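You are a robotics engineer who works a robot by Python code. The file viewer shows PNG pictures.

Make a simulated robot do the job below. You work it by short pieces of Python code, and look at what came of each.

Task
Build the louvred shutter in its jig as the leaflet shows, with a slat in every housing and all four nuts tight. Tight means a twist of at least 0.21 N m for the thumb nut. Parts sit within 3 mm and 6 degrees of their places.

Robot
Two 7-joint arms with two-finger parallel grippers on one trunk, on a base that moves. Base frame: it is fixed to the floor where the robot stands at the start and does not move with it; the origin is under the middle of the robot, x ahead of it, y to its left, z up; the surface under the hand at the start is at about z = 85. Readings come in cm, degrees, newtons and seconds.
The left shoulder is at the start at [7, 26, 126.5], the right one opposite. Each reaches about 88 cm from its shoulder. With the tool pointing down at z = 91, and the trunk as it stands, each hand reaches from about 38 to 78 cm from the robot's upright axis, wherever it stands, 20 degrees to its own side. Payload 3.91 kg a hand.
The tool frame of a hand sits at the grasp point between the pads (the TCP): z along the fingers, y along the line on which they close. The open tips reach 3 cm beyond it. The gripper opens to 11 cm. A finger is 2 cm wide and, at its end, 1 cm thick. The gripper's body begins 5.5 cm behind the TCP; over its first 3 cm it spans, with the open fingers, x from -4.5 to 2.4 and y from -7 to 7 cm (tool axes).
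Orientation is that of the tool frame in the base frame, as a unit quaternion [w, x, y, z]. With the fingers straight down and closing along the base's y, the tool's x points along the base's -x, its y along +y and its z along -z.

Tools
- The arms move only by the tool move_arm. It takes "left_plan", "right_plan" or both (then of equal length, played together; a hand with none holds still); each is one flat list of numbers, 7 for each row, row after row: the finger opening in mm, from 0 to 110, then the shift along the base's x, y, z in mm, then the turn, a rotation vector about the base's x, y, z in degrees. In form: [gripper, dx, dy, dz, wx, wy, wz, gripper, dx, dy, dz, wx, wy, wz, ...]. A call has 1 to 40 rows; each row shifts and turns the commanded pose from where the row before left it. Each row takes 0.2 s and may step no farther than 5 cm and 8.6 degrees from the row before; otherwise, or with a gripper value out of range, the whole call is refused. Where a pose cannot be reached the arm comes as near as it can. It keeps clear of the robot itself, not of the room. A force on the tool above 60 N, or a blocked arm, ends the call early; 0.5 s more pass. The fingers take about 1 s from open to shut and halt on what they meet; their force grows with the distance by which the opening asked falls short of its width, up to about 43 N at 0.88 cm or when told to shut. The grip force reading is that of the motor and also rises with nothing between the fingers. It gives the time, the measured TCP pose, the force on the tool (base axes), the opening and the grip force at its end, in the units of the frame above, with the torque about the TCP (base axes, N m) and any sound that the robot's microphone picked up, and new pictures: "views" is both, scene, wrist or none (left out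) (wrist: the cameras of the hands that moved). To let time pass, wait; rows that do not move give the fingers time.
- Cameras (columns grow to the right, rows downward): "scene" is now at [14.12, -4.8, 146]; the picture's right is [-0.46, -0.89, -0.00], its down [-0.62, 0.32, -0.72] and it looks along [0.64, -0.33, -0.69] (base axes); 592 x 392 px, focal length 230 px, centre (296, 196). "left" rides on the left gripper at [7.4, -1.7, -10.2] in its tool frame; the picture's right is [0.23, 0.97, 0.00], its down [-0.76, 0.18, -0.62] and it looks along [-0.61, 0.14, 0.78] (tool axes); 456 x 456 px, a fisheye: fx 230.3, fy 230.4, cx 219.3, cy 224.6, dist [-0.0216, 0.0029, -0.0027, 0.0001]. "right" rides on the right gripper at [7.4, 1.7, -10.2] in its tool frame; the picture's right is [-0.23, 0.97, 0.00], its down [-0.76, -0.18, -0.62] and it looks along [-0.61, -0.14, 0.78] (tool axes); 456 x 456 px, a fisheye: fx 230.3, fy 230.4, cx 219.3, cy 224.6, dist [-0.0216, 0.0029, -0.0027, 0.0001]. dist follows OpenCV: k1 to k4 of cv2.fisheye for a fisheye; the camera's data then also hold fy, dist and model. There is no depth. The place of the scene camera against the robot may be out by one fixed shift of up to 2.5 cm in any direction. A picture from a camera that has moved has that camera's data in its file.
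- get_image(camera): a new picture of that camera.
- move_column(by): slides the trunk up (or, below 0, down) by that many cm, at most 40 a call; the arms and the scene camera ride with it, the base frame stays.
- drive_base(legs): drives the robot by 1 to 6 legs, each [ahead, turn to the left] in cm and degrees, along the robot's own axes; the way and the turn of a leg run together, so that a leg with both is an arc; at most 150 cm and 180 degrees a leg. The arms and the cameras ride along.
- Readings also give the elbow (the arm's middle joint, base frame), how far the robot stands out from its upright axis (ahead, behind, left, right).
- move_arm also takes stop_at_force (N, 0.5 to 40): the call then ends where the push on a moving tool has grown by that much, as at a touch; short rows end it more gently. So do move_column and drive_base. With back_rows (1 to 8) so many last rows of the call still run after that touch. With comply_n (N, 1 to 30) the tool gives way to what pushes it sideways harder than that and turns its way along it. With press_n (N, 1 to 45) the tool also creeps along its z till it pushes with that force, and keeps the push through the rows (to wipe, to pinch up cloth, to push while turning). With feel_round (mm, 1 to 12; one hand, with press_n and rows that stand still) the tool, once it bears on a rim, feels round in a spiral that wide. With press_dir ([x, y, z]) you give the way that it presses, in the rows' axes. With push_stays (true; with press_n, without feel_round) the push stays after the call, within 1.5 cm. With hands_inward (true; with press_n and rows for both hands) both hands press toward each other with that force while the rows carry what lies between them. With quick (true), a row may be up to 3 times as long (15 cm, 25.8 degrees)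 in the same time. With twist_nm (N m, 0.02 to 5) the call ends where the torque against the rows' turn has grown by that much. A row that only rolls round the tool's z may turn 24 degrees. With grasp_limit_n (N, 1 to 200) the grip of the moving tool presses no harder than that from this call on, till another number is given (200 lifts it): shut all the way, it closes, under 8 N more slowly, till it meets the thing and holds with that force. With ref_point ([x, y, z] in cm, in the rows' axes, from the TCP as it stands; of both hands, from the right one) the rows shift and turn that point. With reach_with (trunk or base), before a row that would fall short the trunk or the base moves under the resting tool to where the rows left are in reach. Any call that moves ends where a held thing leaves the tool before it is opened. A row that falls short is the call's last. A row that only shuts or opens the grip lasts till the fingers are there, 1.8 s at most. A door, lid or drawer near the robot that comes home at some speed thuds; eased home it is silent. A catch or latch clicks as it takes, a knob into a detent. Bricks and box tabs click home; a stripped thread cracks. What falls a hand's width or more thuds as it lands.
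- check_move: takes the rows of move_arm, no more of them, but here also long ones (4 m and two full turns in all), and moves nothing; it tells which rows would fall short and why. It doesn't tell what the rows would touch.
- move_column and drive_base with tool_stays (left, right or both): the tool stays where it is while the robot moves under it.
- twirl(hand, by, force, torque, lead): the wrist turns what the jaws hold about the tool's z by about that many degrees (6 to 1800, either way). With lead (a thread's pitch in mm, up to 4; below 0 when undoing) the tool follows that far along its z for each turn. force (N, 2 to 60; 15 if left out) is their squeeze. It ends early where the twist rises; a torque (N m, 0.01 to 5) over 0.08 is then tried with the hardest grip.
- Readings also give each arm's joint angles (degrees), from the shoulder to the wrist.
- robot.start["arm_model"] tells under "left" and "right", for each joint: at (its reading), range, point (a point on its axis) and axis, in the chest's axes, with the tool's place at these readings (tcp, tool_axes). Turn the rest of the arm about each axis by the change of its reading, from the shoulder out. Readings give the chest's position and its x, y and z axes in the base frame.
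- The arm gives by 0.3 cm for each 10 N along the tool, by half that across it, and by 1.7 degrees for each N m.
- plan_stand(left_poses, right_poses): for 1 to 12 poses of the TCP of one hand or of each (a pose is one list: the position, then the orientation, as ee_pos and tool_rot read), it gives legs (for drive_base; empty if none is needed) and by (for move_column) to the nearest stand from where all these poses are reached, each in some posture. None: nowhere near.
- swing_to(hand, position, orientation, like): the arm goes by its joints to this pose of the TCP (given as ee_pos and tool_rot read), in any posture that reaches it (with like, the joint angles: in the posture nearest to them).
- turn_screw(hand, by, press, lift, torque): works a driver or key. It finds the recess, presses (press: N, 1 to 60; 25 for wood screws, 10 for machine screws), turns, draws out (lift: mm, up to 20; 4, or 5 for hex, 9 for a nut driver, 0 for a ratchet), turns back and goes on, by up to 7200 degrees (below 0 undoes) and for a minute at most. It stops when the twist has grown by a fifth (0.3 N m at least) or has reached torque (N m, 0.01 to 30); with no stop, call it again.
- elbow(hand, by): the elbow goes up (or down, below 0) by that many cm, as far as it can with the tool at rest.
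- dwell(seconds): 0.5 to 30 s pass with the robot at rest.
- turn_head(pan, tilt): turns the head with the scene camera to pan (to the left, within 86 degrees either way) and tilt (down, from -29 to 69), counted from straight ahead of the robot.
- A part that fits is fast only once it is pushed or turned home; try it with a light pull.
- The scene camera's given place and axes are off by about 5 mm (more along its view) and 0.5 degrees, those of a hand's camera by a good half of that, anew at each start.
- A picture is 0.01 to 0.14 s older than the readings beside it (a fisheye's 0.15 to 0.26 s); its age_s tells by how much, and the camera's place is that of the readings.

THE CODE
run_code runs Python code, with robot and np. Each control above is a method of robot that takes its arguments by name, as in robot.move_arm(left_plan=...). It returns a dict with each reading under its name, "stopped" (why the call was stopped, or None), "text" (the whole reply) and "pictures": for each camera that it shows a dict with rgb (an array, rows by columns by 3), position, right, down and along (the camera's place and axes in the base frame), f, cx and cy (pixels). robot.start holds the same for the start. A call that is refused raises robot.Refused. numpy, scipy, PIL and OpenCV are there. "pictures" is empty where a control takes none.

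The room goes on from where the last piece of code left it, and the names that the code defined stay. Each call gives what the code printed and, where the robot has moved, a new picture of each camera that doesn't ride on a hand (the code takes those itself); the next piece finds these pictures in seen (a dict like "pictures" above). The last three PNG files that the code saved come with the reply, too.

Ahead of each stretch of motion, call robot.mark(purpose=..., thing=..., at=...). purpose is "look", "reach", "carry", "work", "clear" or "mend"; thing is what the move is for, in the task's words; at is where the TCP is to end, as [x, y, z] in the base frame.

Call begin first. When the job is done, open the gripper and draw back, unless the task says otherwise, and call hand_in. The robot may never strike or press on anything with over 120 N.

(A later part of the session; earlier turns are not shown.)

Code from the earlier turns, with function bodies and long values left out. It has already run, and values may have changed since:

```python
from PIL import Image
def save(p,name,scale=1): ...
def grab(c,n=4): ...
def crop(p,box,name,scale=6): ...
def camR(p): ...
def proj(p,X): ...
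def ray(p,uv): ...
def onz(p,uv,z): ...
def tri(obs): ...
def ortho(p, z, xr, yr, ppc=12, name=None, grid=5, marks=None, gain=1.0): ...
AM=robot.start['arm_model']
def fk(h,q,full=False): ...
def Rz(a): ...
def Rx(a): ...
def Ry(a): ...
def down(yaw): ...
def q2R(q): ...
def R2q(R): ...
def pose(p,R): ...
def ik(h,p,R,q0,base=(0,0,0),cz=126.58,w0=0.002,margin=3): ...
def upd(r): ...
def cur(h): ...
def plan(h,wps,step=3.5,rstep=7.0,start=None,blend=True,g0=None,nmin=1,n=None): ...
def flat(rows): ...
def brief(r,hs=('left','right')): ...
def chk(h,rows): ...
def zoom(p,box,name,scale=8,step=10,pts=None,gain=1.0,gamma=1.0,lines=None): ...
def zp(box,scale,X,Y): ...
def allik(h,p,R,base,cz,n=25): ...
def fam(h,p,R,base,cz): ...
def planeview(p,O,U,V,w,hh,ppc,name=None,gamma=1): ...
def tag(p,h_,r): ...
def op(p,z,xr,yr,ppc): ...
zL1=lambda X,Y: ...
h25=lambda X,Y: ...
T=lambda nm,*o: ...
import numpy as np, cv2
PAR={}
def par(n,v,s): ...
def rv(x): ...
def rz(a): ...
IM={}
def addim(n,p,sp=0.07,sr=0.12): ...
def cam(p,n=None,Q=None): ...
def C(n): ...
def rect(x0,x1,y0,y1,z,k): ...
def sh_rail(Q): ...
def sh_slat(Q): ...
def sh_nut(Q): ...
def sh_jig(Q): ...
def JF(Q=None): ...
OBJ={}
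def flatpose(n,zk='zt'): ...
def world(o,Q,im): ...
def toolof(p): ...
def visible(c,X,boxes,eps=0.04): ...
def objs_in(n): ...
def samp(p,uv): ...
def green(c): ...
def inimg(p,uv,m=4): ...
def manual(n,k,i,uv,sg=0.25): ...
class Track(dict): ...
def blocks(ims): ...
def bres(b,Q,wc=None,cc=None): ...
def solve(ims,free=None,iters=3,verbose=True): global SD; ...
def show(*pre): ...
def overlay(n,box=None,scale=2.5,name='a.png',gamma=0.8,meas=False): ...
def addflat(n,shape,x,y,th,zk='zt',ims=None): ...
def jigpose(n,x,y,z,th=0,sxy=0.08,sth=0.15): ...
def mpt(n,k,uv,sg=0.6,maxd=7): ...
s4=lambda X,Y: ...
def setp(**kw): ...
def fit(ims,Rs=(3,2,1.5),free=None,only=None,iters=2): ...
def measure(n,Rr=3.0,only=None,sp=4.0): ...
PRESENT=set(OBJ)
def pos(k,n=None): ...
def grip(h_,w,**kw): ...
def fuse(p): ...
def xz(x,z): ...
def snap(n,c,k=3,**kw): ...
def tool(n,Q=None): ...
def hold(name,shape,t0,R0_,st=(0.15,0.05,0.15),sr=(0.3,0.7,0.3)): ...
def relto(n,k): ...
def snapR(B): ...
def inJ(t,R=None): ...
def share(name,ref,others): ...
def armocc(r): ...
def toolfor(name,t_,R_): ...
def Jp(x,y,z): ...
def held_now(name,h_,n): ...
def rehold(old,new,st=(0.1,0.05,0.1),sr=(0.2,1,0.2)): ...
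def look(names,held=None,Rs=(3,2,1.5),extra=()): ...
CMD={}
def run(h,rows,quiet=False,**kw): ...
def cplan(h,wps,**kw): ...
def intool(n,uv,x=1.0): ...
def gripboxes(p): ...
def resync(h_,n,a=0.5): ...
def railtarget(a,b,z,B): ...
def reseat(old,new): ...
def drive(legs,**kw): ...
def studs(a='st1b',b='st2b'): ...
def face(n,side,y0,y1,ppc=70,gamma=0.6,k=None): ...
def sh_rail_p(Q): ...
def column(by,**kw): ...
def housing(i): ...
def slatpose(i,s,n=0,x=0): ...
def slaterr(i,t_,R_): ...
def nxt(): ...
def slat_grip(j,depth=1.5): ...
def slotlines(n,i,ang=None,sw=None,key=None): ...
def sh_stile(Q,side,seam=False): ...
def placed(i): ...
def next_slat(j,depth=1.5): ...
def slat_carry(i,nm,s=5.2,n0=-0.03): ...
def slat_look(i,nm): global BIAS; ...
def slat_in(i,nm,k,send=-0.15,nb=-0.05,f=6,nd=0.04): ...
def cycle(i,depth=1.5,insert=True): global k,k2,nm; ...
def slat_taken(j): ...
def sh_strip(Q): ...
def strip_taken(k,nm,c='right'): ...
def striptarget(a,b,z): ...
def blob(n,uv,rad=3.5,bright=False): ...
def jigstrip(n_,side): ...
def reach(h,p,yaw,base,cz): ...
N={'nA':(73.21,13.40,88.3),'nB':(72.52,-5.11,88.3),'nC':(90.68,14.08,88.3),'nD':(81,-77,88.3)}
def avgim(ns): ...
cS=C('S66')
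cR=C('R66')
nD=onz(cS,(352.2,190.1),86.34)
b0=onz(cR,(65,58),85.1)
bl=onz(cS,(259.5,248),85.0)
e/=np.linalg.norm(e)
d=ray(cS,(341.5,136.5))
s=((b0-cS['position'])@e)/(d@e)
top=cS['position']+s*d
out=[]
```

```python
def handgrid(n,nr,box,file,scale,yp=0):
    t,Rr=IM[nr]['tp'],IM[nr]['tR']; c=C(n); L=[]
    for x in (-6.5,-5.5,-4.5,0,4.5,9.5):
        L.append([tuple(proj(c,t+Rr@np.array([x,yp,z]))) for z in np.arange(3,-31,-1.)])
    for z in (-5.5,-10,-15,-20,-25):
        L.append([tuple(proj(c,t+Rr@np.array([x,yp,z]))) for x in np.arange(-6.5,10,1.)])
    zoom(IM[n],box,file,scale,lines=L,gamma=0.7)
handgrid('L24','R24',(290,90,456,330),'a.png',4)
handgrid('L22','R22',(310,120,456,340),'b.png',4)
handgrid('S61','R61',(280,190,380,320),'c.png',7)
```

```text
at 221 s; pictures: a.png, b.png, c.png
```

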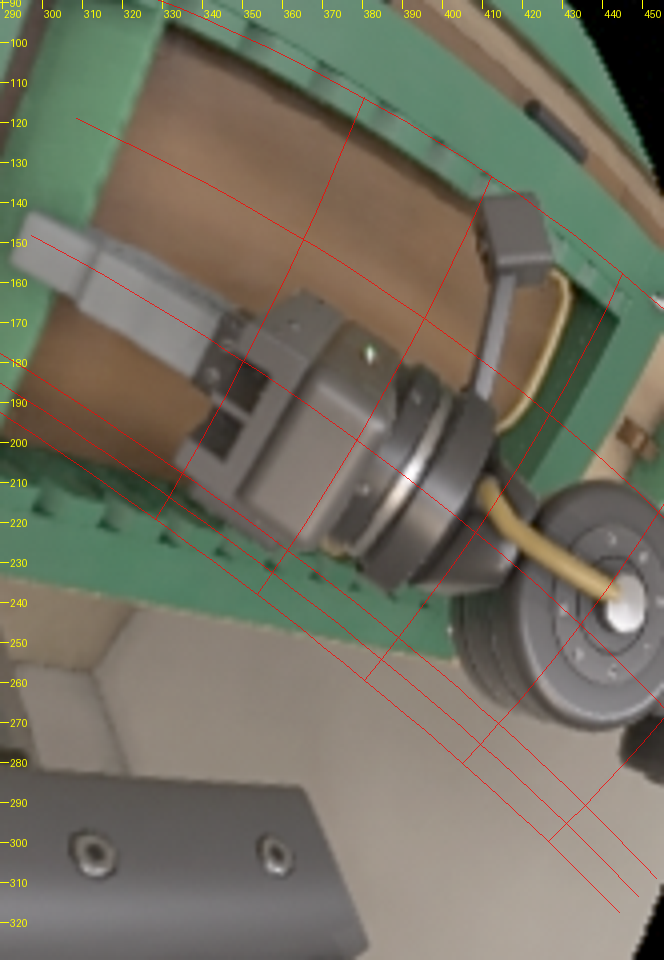

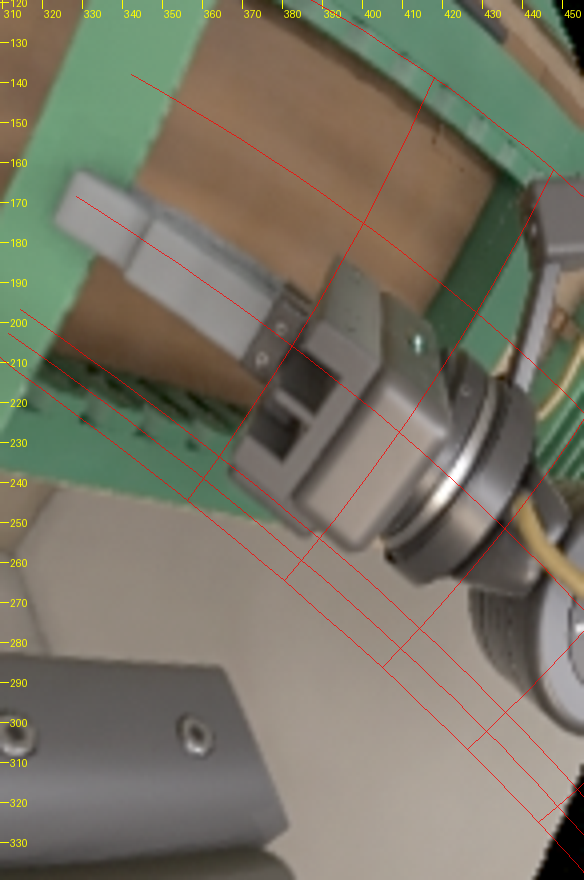

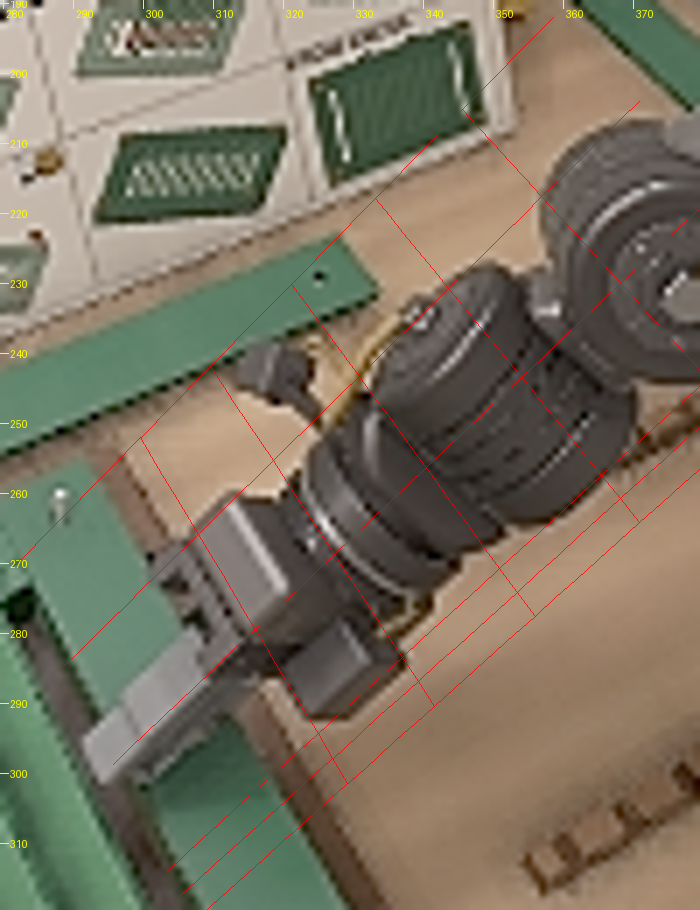

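```python
def circ(cx_,cy_,r_,z): return [np.array([cx_+r_*np.cos(a),cy_+r_*np.sin(a),z]) for a in np.radians(np.arange(0,361,5))]
for n,f,s in (('S1','a.png',2),('L0','b.png',2),('L1','c.png',2)):
    c=C(n); L=[]
    for z in (0,22):
        pts=[tuple(proj(c,X)) for X in circ(26,-12.5,27,z)]; L.append([p for p in pts if p[0]>-500])
    L.append([tuple(proj(c,[41.4,17,z])) for z in range(0,85,5)])
    L=[[p for p in l if p[0]>-500] for l in L]; L=[l for l in L if len(l)>1]
    h_,w_=c['rgb'].shape[:2]; zoom(IM[n],(0,0,w_,h_),f,s,step=20,lines=L,gamma=0.65); print(n,c['position'])
```

```text
S1 [ 13.87152241  -3.15085171 145.56687343]
L0 [ 23.9963717   -3.96677162 123.81985942]
L1 [ 53.38758509  10.68100369 124.02984383]
at 221 s; pictures: a.png, b.png, c.png
```

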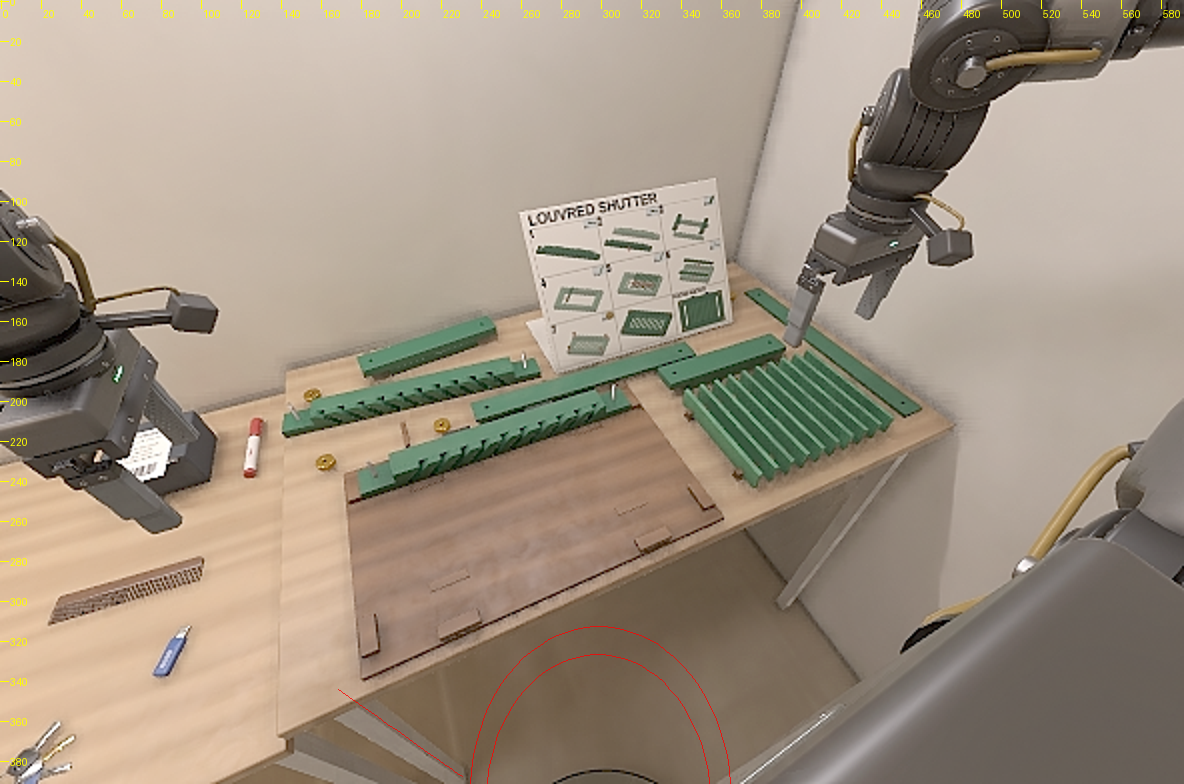

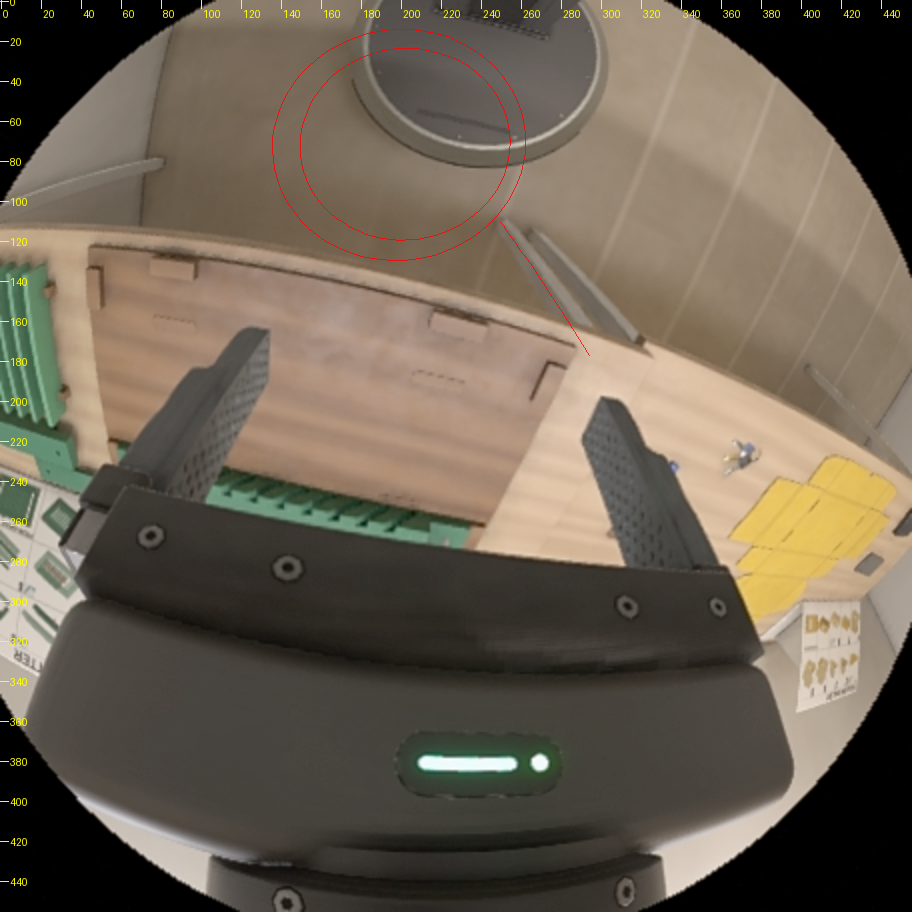

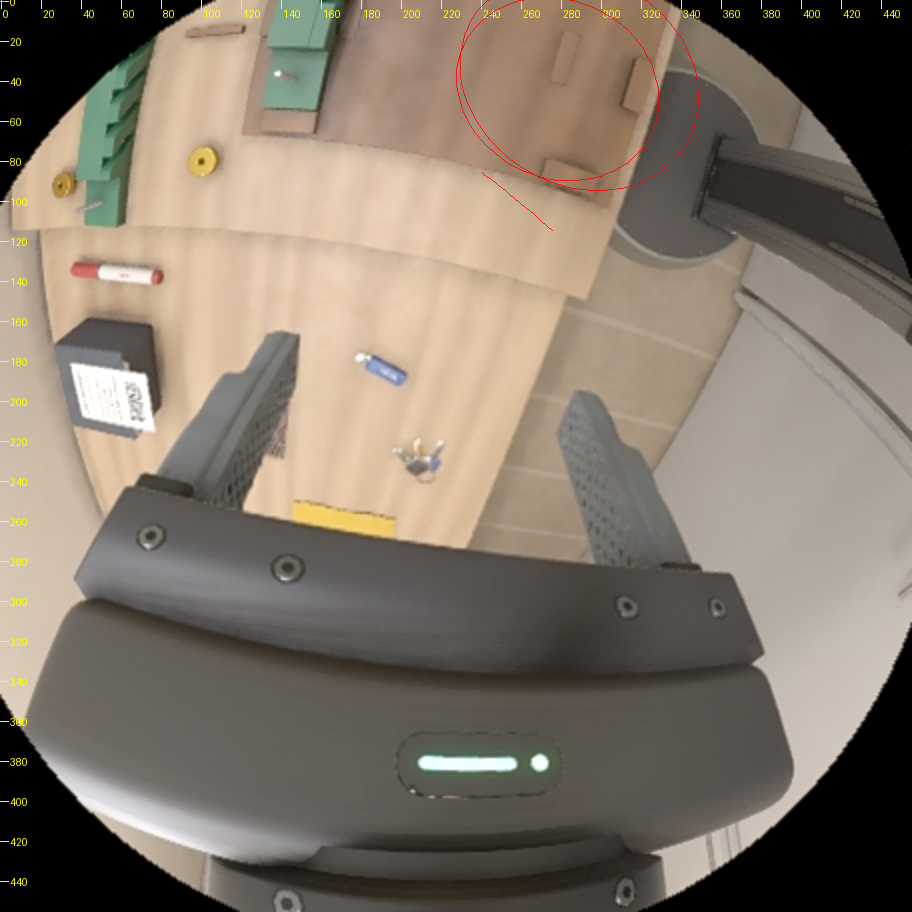

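```python
c=C('L0')
for uv in [(249,109),(252,107.5),(247.5,112)]:
    X=onz(c,uv,0); print(np.round(X,1),np.round(np.hypot(X[0]-26,X[1]+12.5),1))
for z in (3,8,13): print(z,[np.round(np.linalg.norm(onz(c,uv,z)[:2]),1) for uv in [(238,83),(280,70),(303,35),(185,62),(176,38)]])
nD=np.array([81.9,-76.45,86.34])
for b in ([26,-12.4,3.4],[26,-12.6,0],[26.5,-12.5,2]):
    for cz in (124,127):
        print(b,cz,'nD',reach('right',(nD[0],nD[1],88.3),90,b,cz),'nDup',reach('right',(nD[0],nD[1]-2,95),90,b,cz)[:2],'nC',reach('left',N['nC'],177,b,cz)[:2],'nB',reach('right',N['nB'],177,b,cz)[:2])
        print('    FL',reach('left',(65.2,6.45,93),177,b,cz)[:2],'FR',reach('right',(63.2,-33.5,93),177,b,cz)[:2])
print(np.round(AM['right']['point'],1) if 'point' in AM['right'] else AM['right'].keys()); print(np.round(AM['right']['axis'],2),AM['right']['tcp'])
```

```text
[40.6 16.3  0. ] 32.3
[39.4 17.6  0. ] 33.0
[42.5 16.   0. ] 32.9
3 [np.float64(28.9), np.float64(29.3), np.float64(32.8), np.float64(30.9), np.float64(30.1)]
8 [np.float64(28.6), np.float64(28.5), np.float64(31.0), np.float64(30.5), np.float64(29.4)]
13 [np.float64(28.3), np.float64(27.7), np.float64(29.3), np.float64(30.0), np.float64(28.6)]
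[26, -12.4, 3.4] 124 nD ([85.0, 51.0, -114.0, 32.0, -71.0, 22.0, -11.0], np.float64(0.0), [62.0, -64.0, 120.0]) nDup ([94.0, 49.0, -127.0, 28.0, -75.0, 30.0, -15.0], np.float64(0.0)) nC ([90.0, 11.0, -122.0, 50.0, -65.0, 20.0, -53.0], np.float64(0.0)) nB ([89.0, -8.0, -109.0, 83.0, -71.0, 1.0, 8.0], np.float64(0.0))
    FL ([106.0, 19.0, -124.0, 127.0, -58.0, -4.0, 5.0], np.float64(0.0)) FR ([110.0, 27.0, -134.0, 138.0, -53.0, -11.0, 16.0], np.float64(0.0))
[26, -12.4, 3.4] 127 nD ([80.0, 48.0, -116.0, 27.0, -67.0, 26.0, -11.0], np.float64(0.0), [63.0, -63.0, 121.0]) nDup ([90.0, 49.0, -126.0, 27.0, -71.0, 32.0, -13.0], np.float64(0.0)) nC ([87.0, 9.0, -123.0, 46.0, -63.0, 20.0, -54.0], np.float64(0.0)) nB ([85.0, -9.0, -110.0, 80.0, -70.0, -1.0, 5.0], np.float64(0.0))
    FL ([101.0, 19.0, -125.0, 124.0, -58.0, -8.0, 3.0], np.float64(0.0)) FR ([105.0, 27.0, -134.0, 135.0, -54.0, -15.0, 14.0], np.float64(0.0))
[26, -12.6, 0] 124 nD ([85.0, 43.0, -122.0, 26.0, -69.0, 30.0, -10.0], np.float64(0.0), [62.0, -62.0, 120.0]) nDup ([94.0, 42.0, -137.0, 27.0, -70.0, 40.0, -10.0], np.float64(0.01)) nC ([91.0, 18.0, -120.0, 57.0, -65.0, 17.0, -50.0], np.float64(0.0)) nB ([88.0, -13.0, -108.0, 77.0, -72.0, 2.0, 4.0], np.float64(0.0))
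    FL ([107.0, 23.0, -127.0, 130.0, -57.0, -6.0, 7.0], np.float64(0.0)) FR ([109.0, 24.0, -131.0, 135.0, -55.0, -9.0, 14.0], np.float64(0.0))
[26, -12.6, 0] 127 nD ([82.0, 41.0, -128.0, 25.0, -62.0, 35.0, -5.0], np.float64(0.01), [63.0, -62.0, 121.0]) nDup ([91.0, 42.0, -137.0, 26.0, -66.0, 41.0, -7.0], np.float64(0.01)) nC ([88.0, 17.0, -120.0, 54.0, -63.0, 16.0, -51.0], np.float64(0.0)) nB ([85.0, -13.0, -109.0, 74.0, -71.0, -0.0, 1.0], np.float64(0.0))
    FL ([102.0, 23.0, -127.0, 128.0, -57.0, -10.0, 5.0], np.float64(0.0)) FR ([103.0, 24.0, -131.0, 132.0, -55.0, -13.0, 12.0], np.float64(0.0))
[26.5, -12.5, 2] 124 nD ([85.0, 50.0, -114.0, 33.0, -71.0, 21.0, -11.0], np.float64(0.0), [62.0, -64.0, 120.0]) nDup ([94.0, 48.0, -125.0, 29.0, -76.0, 29.0, -15.0], np.float64(0.0)) nC ([91.0, 15.0, -120.0, 55.0, -65.0, 17.0, -51.0], np.float64(0.0)) nB ([89.0, -10.0, -109.0, 82.0, -72.0, 2.0, 7.0], np.float64(0.0))
    FL ([106.0, 20.0, -126.0, 129.0, -57.0, -6.0, 7.0], np.float64(0.0)) FR ([110.0, 25.0, -133.0, 138.0, -53.0, -11.0, 16.0], np.float64(0.0))
[26.5, -12.5, 2] 127 nD ([80.0, 47.0, -115.0, 28.0, -68.0, 24.0, -11.0], np.float64(0.0), [63.0, -63.0, 121.0]) nDup ([90.0, 48.0, -125.0, 27.0, -72.0, 31.0, -13.0], np.float64(0.0)) nC ([88.0, 14.0, -121.0, 52.0, -63.0, 17.0, -52.0], np.float64(0.0)) nB ([85.0, -11.0, -110.0, 79.0, -71.0, -1.0, 5.0], np.float64(0.0))
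    FL ([101.0, 20.0, -126.0, 127.0, -58.0, -9.0, 5.0], np.float64(0.0)) FR ([104.0, 26.0, -133.0, 135.0, -54.0, -15.0, 14.0], np.float64(0.0))
[[  7.  -18.8   0. ]
 [  7.  -26.    0. ]
 [  9.2 -35.4   6. ]
 [ 17.3 -56.7  19.8]
 [ 37.7 -46.2  15.3]
 [ 40.1 -48.9   8.4]
 [ 40.1 -48.9   2.9]]
[[ 0.   -1.    0.  ]
 [-0.94  0.    0.34]
 [ 0.19 -0.83  0.52]
 [-0.08  0.52  0.85]
 [ 0.59 -0.66  0.46]
 [ 0.75  0.67  0.  ]
 [ 0.    0.   -1.  ]] [40.12, -48.9, -10.59]
at 221 s; pictures: none, as the robot has not moved
```

```python
p0,R0=CMD['right']
pe=np.array([57,-13,109.5])
rows=np.vstack([[[56,0,0,0,0,0,0]],cplan('right',[(p0+[0,0,4.5],R0,56),(p0+[3,0,10],down(250),50),(pe,down(178),42)],g0=56)])
chk('right',rows)
robot.mark(purpose='clear',thing='cover strip',at=pe.tolist())
r=run('right',rows)
PRESENT.discard('h_c2c'); PRESENT.discard('st2d'); jigstrip('cs2p',-1)
k=nxt(); look({'R%d'%k:'right','L%d'%k:'left','S%d'%k:'scene'},extra=('cs2p.',))
print(inJ(*pos('cs2p',None)),inJ(*pos('cs1p',None)))
overlay('R%d'%k,None,2,name='a.png'); overlay('L%d'%k,None,2,name='b.png')
```

```text
check: every row is in reach
right p [57.05, -13.01, 109.49] x [ 0.999 -0.038  0.   ] z [-0.    -0.002 -1.   ] F [0.0, 0.4, 0.1] T [0.03, 0.0, 0.01] w 4.24 gf 0.0 q [103.2, -4.2, -109.2, 107.8, -67.0, 6.5, 20.5] el [58.9, -34.65, 144.73]
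t 225.3 ["right joints allow a turn about the tool's z of: [150.0, -200.0]"]
   meas-cmd [ 0.05 -0.01 -0.01] [-0.11  0.   -0.18]
{'R74': (993, 0.35), 'L74': (880, 0.26), 'S74': (687, 0.26)}
cs2p.x=-0.03(0.02)  cs2p.y=0.01(0.02)  cs2p.th=-0.02(0.07)  R74.tx=-0.04(0.03)  R74.rx=-0.09(0.04)  R74.ty=0.17(0.03)  R74.ry=-0.05(0.05)  R74.tz=-0.09(0.01)  R74.rz=-0.09(0.03)
(array([-1.128e+01,  1.000e-02,  4.200e+00]), array([ 0.  ,  0.  , -0.02])) (array([1.13e+01, 1.00e-02, 4.20e+00]), array([0.  , 0.  , 0.23]))
at 225 s; pictures: scene, a.png, b.png
```

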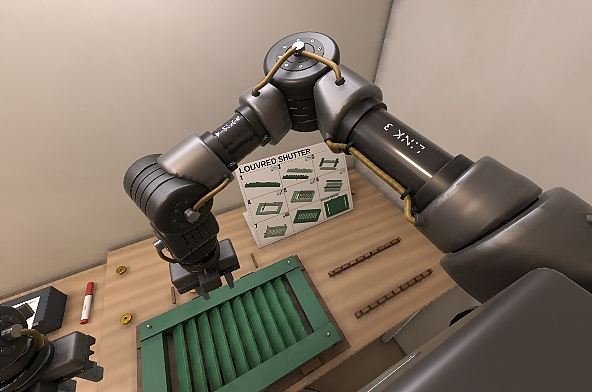

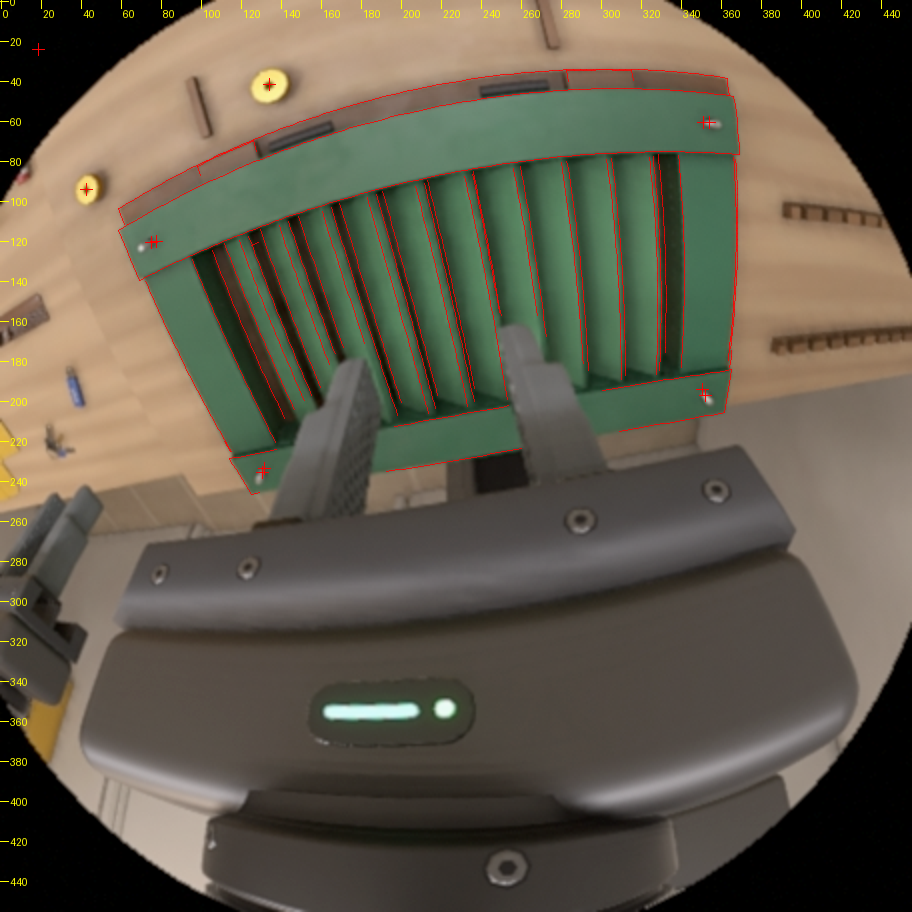

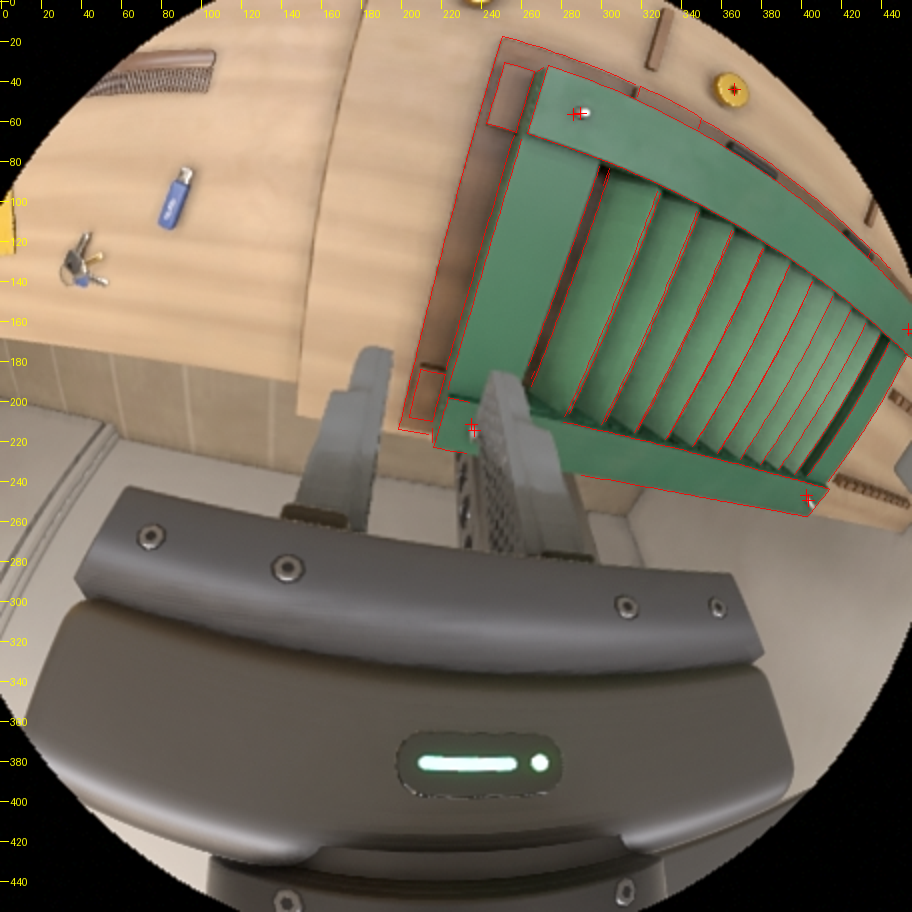

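```python
robot.mark(purpose='reach',thing='thumb nut',at=[72.5,-5.1,88.3])
r=drive([[10,4.6]])
r=column(-10)
print(r['text'])
k=nxt(); look({'R%d'%k:'right','L%d'%k:'left','S%d'%k:'scene'},Rs=(5,3,2,1.5))
show('L%d.'%k,'S%d.'%k)
overlay('R%d'%k,None,2,name='a.png'); overlay('L%d'%k,None,2,name='b.png')
```

```text
base [ 26.2  -12.36   2.1 ] None
right [ 66.89  -9.78 109.45] meas-cmd [ 0.32 -0.12 -0.05] [ 0.   -0.11 -0.18]
left [ 61.85  15.16 107.  ] meas-cmd [0.31 0.15 0.  ] [-0.    0.23  0.48]
None [26.19, -12.58, 127.22] [-78.3, 15.7]
right [66.99 -9.92 99.51] meas-cmd [ 0.42 -0.26  0.01] [ 0.   -0.11 -0.18]
left [61.83 15.21 97.09] meas-cmd [0.29 0.2  0.09] [-0.12  0.23  0.48]
clock: 229.0
left_ee_pos: [61.83, 15.21, 97.09]
left_tool_rot: [0.001, 1.0, 0.019, -0.002]
left_contact_force: [-0.8, -0.2, -0.3]
left_wrist_torque: [-0.01, -0.01, -0.03]
left_gripper_width: 3.0
left_finger_force: 0.1
left_joint angles: [104.3, 39.1, -121.9, 137.6, -66.2, -8.4, 3.7]
left_elbow: [62.21, 36.77, 133.6]
right_ee_pos: [66.99, -9.92, 99.51]
right_tool_rot: [0.0, 1.0, 0.022, 0.001]
right_contact_force: [-0.9, -0.5, -0.1]
right_wrist_torque: [0.02, 0.01, 0.01]
right_gripper_width: 4.24
right_finger_force: 0.1
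right_joint angles: [103.3, -4.1, -109.3, 107.9, -66.8, 6.5, 20.5]
right_elbow: [70.55, -31.28, 134.7]
trunk travel left (down, up): [-78.3, 15.7]
robot x, y, heading: [26.18, -12.36, 2.2]
stands out: [50.8, 28.4, 55.7, 32.3]
chest position: [26.19, -12.58, 127.22]
chest axes: [[0.9994, 0.0341, 0.0007], [-0.0341, 0.9994, 0.0001], [-0.0007, -0.0002, 1.0]]
head pan, tilt: [-27.7, 44.0]
{'R75': (434, 0.37), 'L75': (438, 0.26), 'S75': (686, 0.25)}
R75.tx=0.04(0.03)  R75.rx=-0.04(0.03)  R75.ty=0.20(0.02)  R75.ry=-0.15(0.07)  R75.tz=-0.11(0.02)  R75.rz=-0.11(0.03)
L75.tx=0.03(0.03)  L75.rx=-0.11(0.04)  L75.ty=0.06(0.01)  L75.ry=-0.25(0.06)  L75.tz=-0.17(0.03)  L75.rz=-0.10(0.04)  S75.tx=0.09(0.06)  S75.rx=0.02(0.05)  S75.ty=0.14(0.06)  S75.ry=-0.04(0.06)  S75.tz=-0.10(0.04)  S75.rz=-0.04(0.04)
at 229 s; pictures: scene, a.png, b.png
```

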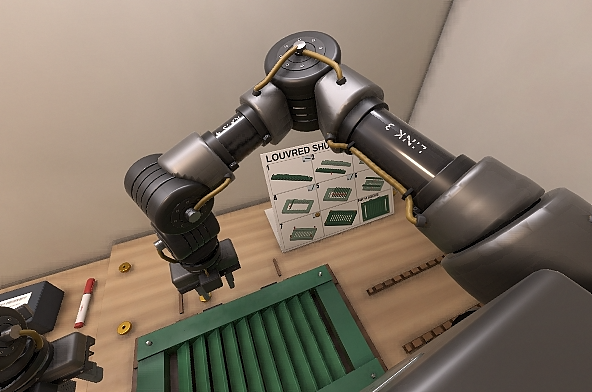

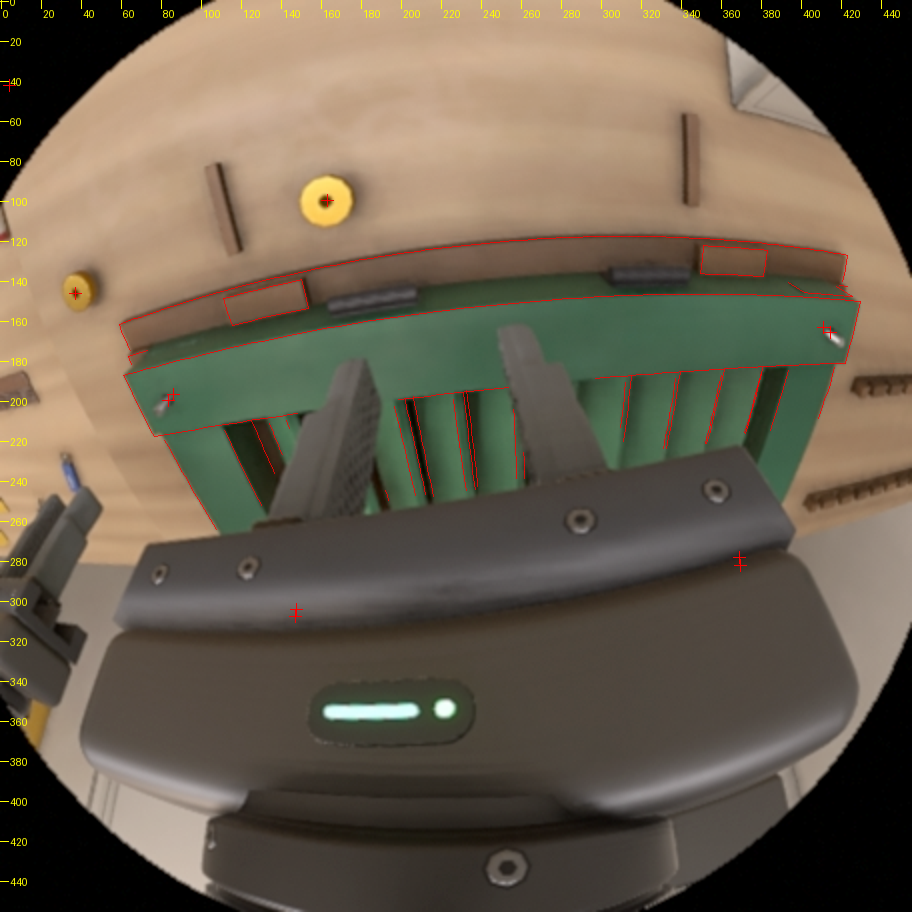

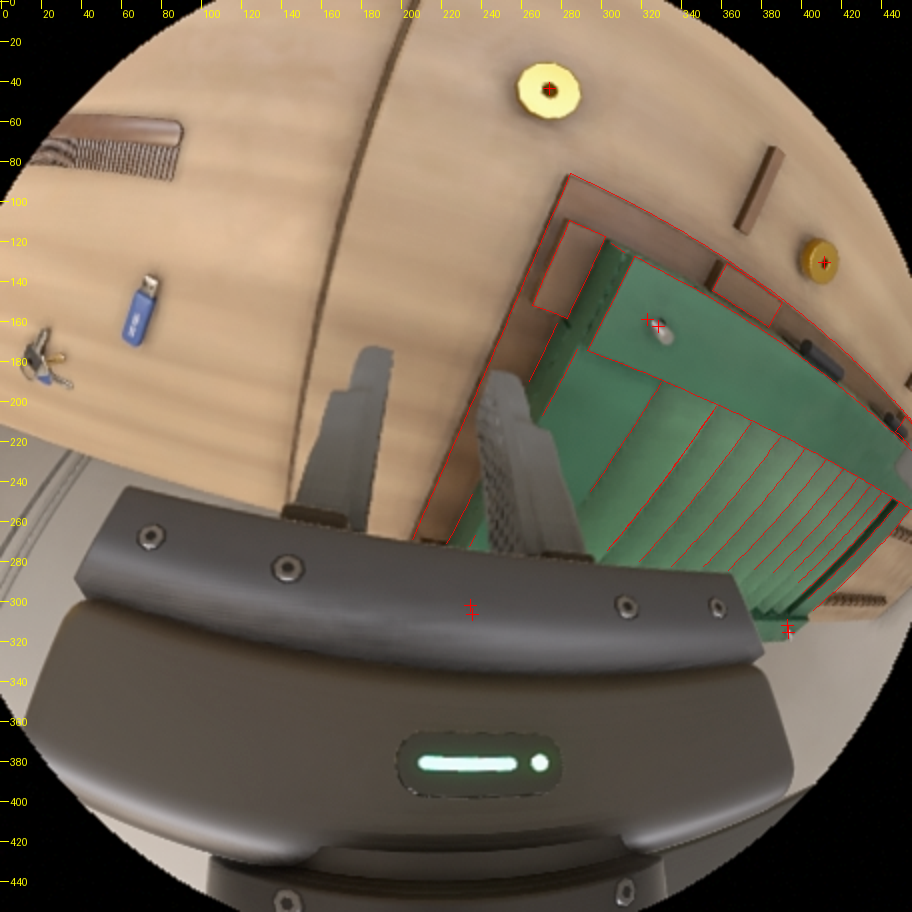

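```python
print({k:round(v,3) for k,v in PAR.items() if '.' not in k})
def ring(c,X,r_,n=36): return [tuple(proj(c,np.array(X)+[r_*np.cos(a),r_*np.sin(a),0])) for a in np.linspace(0,2*np.pi,n+1)]
XB=world(OBJ['nB'],PAR,None)[4][0]; XA=world(OBJ['nA'],PAR,None)[4][0]; print(XA,XB)
W=Image.new('RGB',(1200,1200))
for i,(n,X) in enumerate((('L75',XB),('R75',XA),('L75',XA),('R75',XB))):
    c=C(n); u,v=np.round(proj(c,X)).astype(int)
    im=zoom(IM[n],(u-20,v-20,u+20,v+20),None,15,gamma=0.8,lines=[ring(c,X,1.35)]+([ring(c,X-[0,0,1.39],0.6)] if i<2 else [])); W.paste(im,((i%2)*600,(i//2)*600))
W.save('a.png')
```

```text
{'zt': np.float64(84.949), 'zj': np.float64(85.861), 'Jx': np.float64(52.883), 'Jy': np.float64(-12.939), 'Jth': np.float64(-3.107), 'Ws': np.float64(4.499), 'Ls': np.float64(45.0), 'Hs': np.float64(3.398), 'Hl': np.float64(1.701), 'lap': np.float64(4.998), 'hd': 1.2, 'h0': np.float64(12.85), 'pitch': np.float64(3.204), 'mouth': np.float64(1.4), 'sy': np.float64(40.001), 'sx': np.float64(22.501), 'Hstud': np.float64(5.591), 'Wr': np.float64(4.88), 'Lr': np.float64(26.999), 'Wc': np.float64(4.498), 'Lc': np.float64(44.998), 'Hc': 0.8, 'Lsl': np.float64(20.191), 'Tsl': np.float64(0.78), 'Wsl': np.float64(3.489), 'Dn': np.float64(2.7), 'Hn': np.float64(1.392), 'jX': np.float64(15.53), 'jY': np.float64(25.019), 'bo0': np.float64(13.624), 'bo1': np.float64(15.334), 'by0': np.float64(11.07), 'by1': np.float64(15.942), 'bh': np.float64(0.984), 'be0': np.float64(9.063), 'be1': np.float64(13.47), 'bey0': np.float64(22.632), 'bey1': np.float64(24.503), 'bi0': np.float64(7.545), 'bi1': np.float64(8.866), 'bih': np.float64(0.219), 'zs1': np.float64(86.563), 'zs2': np.float64(85.821), 'zsl': np.float64(88.97), 'ang': 45.0, 'sw': np.float64(0.895), 'yc': np.float64(14.559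), 'lip': np.float64(0.103), 'cham': 0.05}
[73.21442683 13.39686149 86.34012477] [72.52068171 -5.10509973 86.34012477]
at 229 s; pictures: a.png
```

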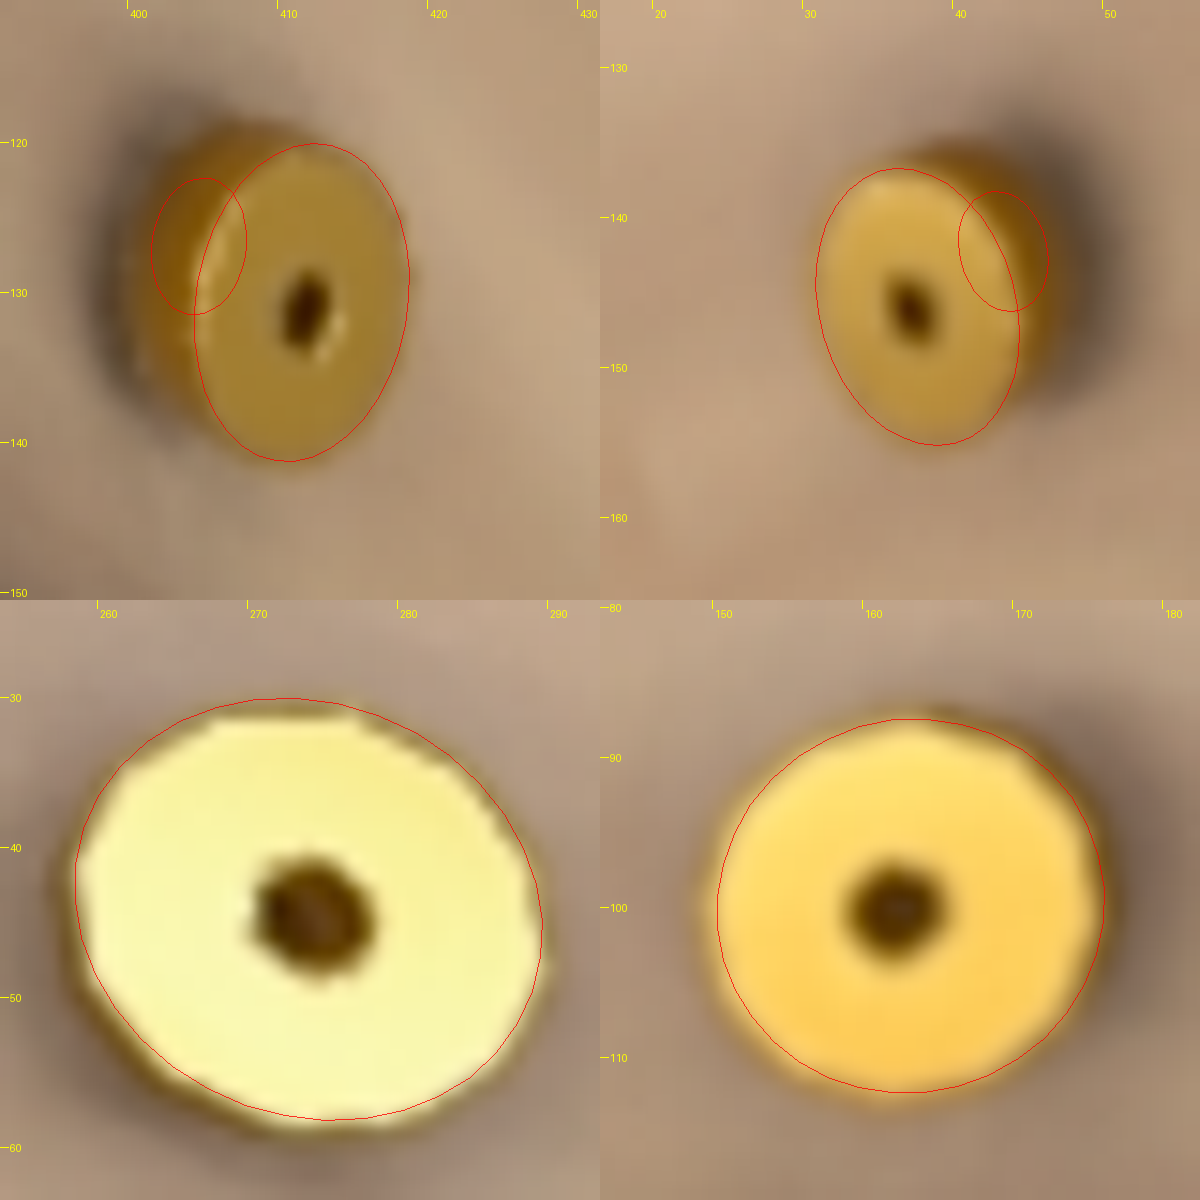

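```python
CMD['right'][0]=tool('R75')[0].copy(); CMD['left'][0]=tool('L75')[0].copy()
print(CMD['right'][0],CMD['left'][0])
ZG=PAR['zt']+3.0+0.35
pg=np.array([XB[0],XB[1],ZG]); Rg=down(180)
rows=cplan('right',[(pg+[0,0,6],Rg,42),(pg+[0,0,2],Rg,42),(pg,Rg,42)],step=2.0)
print(np.round(rows,1)); chk('right',rows)
robot.mark(purpose='reach',thing='thumb nut',at=pg.tolist())
r=run('right',rows)
k=nxt(); n='R%d'%k; look({n:'right','L%d'%k:'left'}); print(tool(n)[0],relto(n,'nB')[0])
overlay(n,None,2,name='a.png')
c=C(n); u,v=np.round(proj(c,XB)).astype(int); zoom(IM[n],(u-45,v-45,u+45,v+45),'b.png',10,lines=[ring(c,XB,1.35),ring(c,XB,0.35)])
```

```text
[67.11922927 -9.71652241 99.3943518 ] [61.93965291 15.282177   96.90112843]
[[ 42.    5.7   4.9  -5.4   0.    0.   -0.3]
 [ 42.   11.4   9.7 -10.7   0.    0.   -0.6]
 [ 42.   11.4   9.7 -10.7   0.    0.   -0.6]
 [ 42.   11.4   9.7 -10.7   0.    0.   -0.6]
 [ 42.    9.9   8.5 -11.7   0.    0.   -0.6]
 [ 42.    4.2   3.6 -15.6   0.    0.   -0.1]
 [ 42.    0.    0.  -18.4   0.    0.    0. ]
 [ 42.    0.    0.  -18.4   0.    0.    0. ]
 [ 42.    0.    0.   -9.2   0.    0.    0. ]]
check: every row is in reach
right p [72.26, -5.19, 88.3] x [1. 0. 0.] z [ 0.    -0.004 -1.   ] F [-0.1, 0.4, 0.1] T [0.0, 0.0, -0.01] w 4.24 gf 0.0 q [90.3, -13.0, -119.0, 80.9, -61.5, 4.7, 7.1] el [70.23, -25.81, 126.18]
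t 231.2 ["right joints allow a turn about the tool's z of: [170.0, -190.0]"]
   meas-cmd [-0.26 -0.08  0.  ] [-0.23  0.    0.  ]
{'R76': (78, 0.36), 'L76': (416, 0.28)}
R76.tx=0.05(0.03)  R76.rx=0.01(0.05)  R76.ty=0.10(0.02)  R76.ry=0.03(0.11)  R76.tz=-0.01(0.03)  R76.rz=-0.01(0.06)
[72.32191105 -5.08158141 88.33977985] [0.19875531 0.01212191 3.39125269]
at 231 s; pictures: scene, a.png, b.png
```

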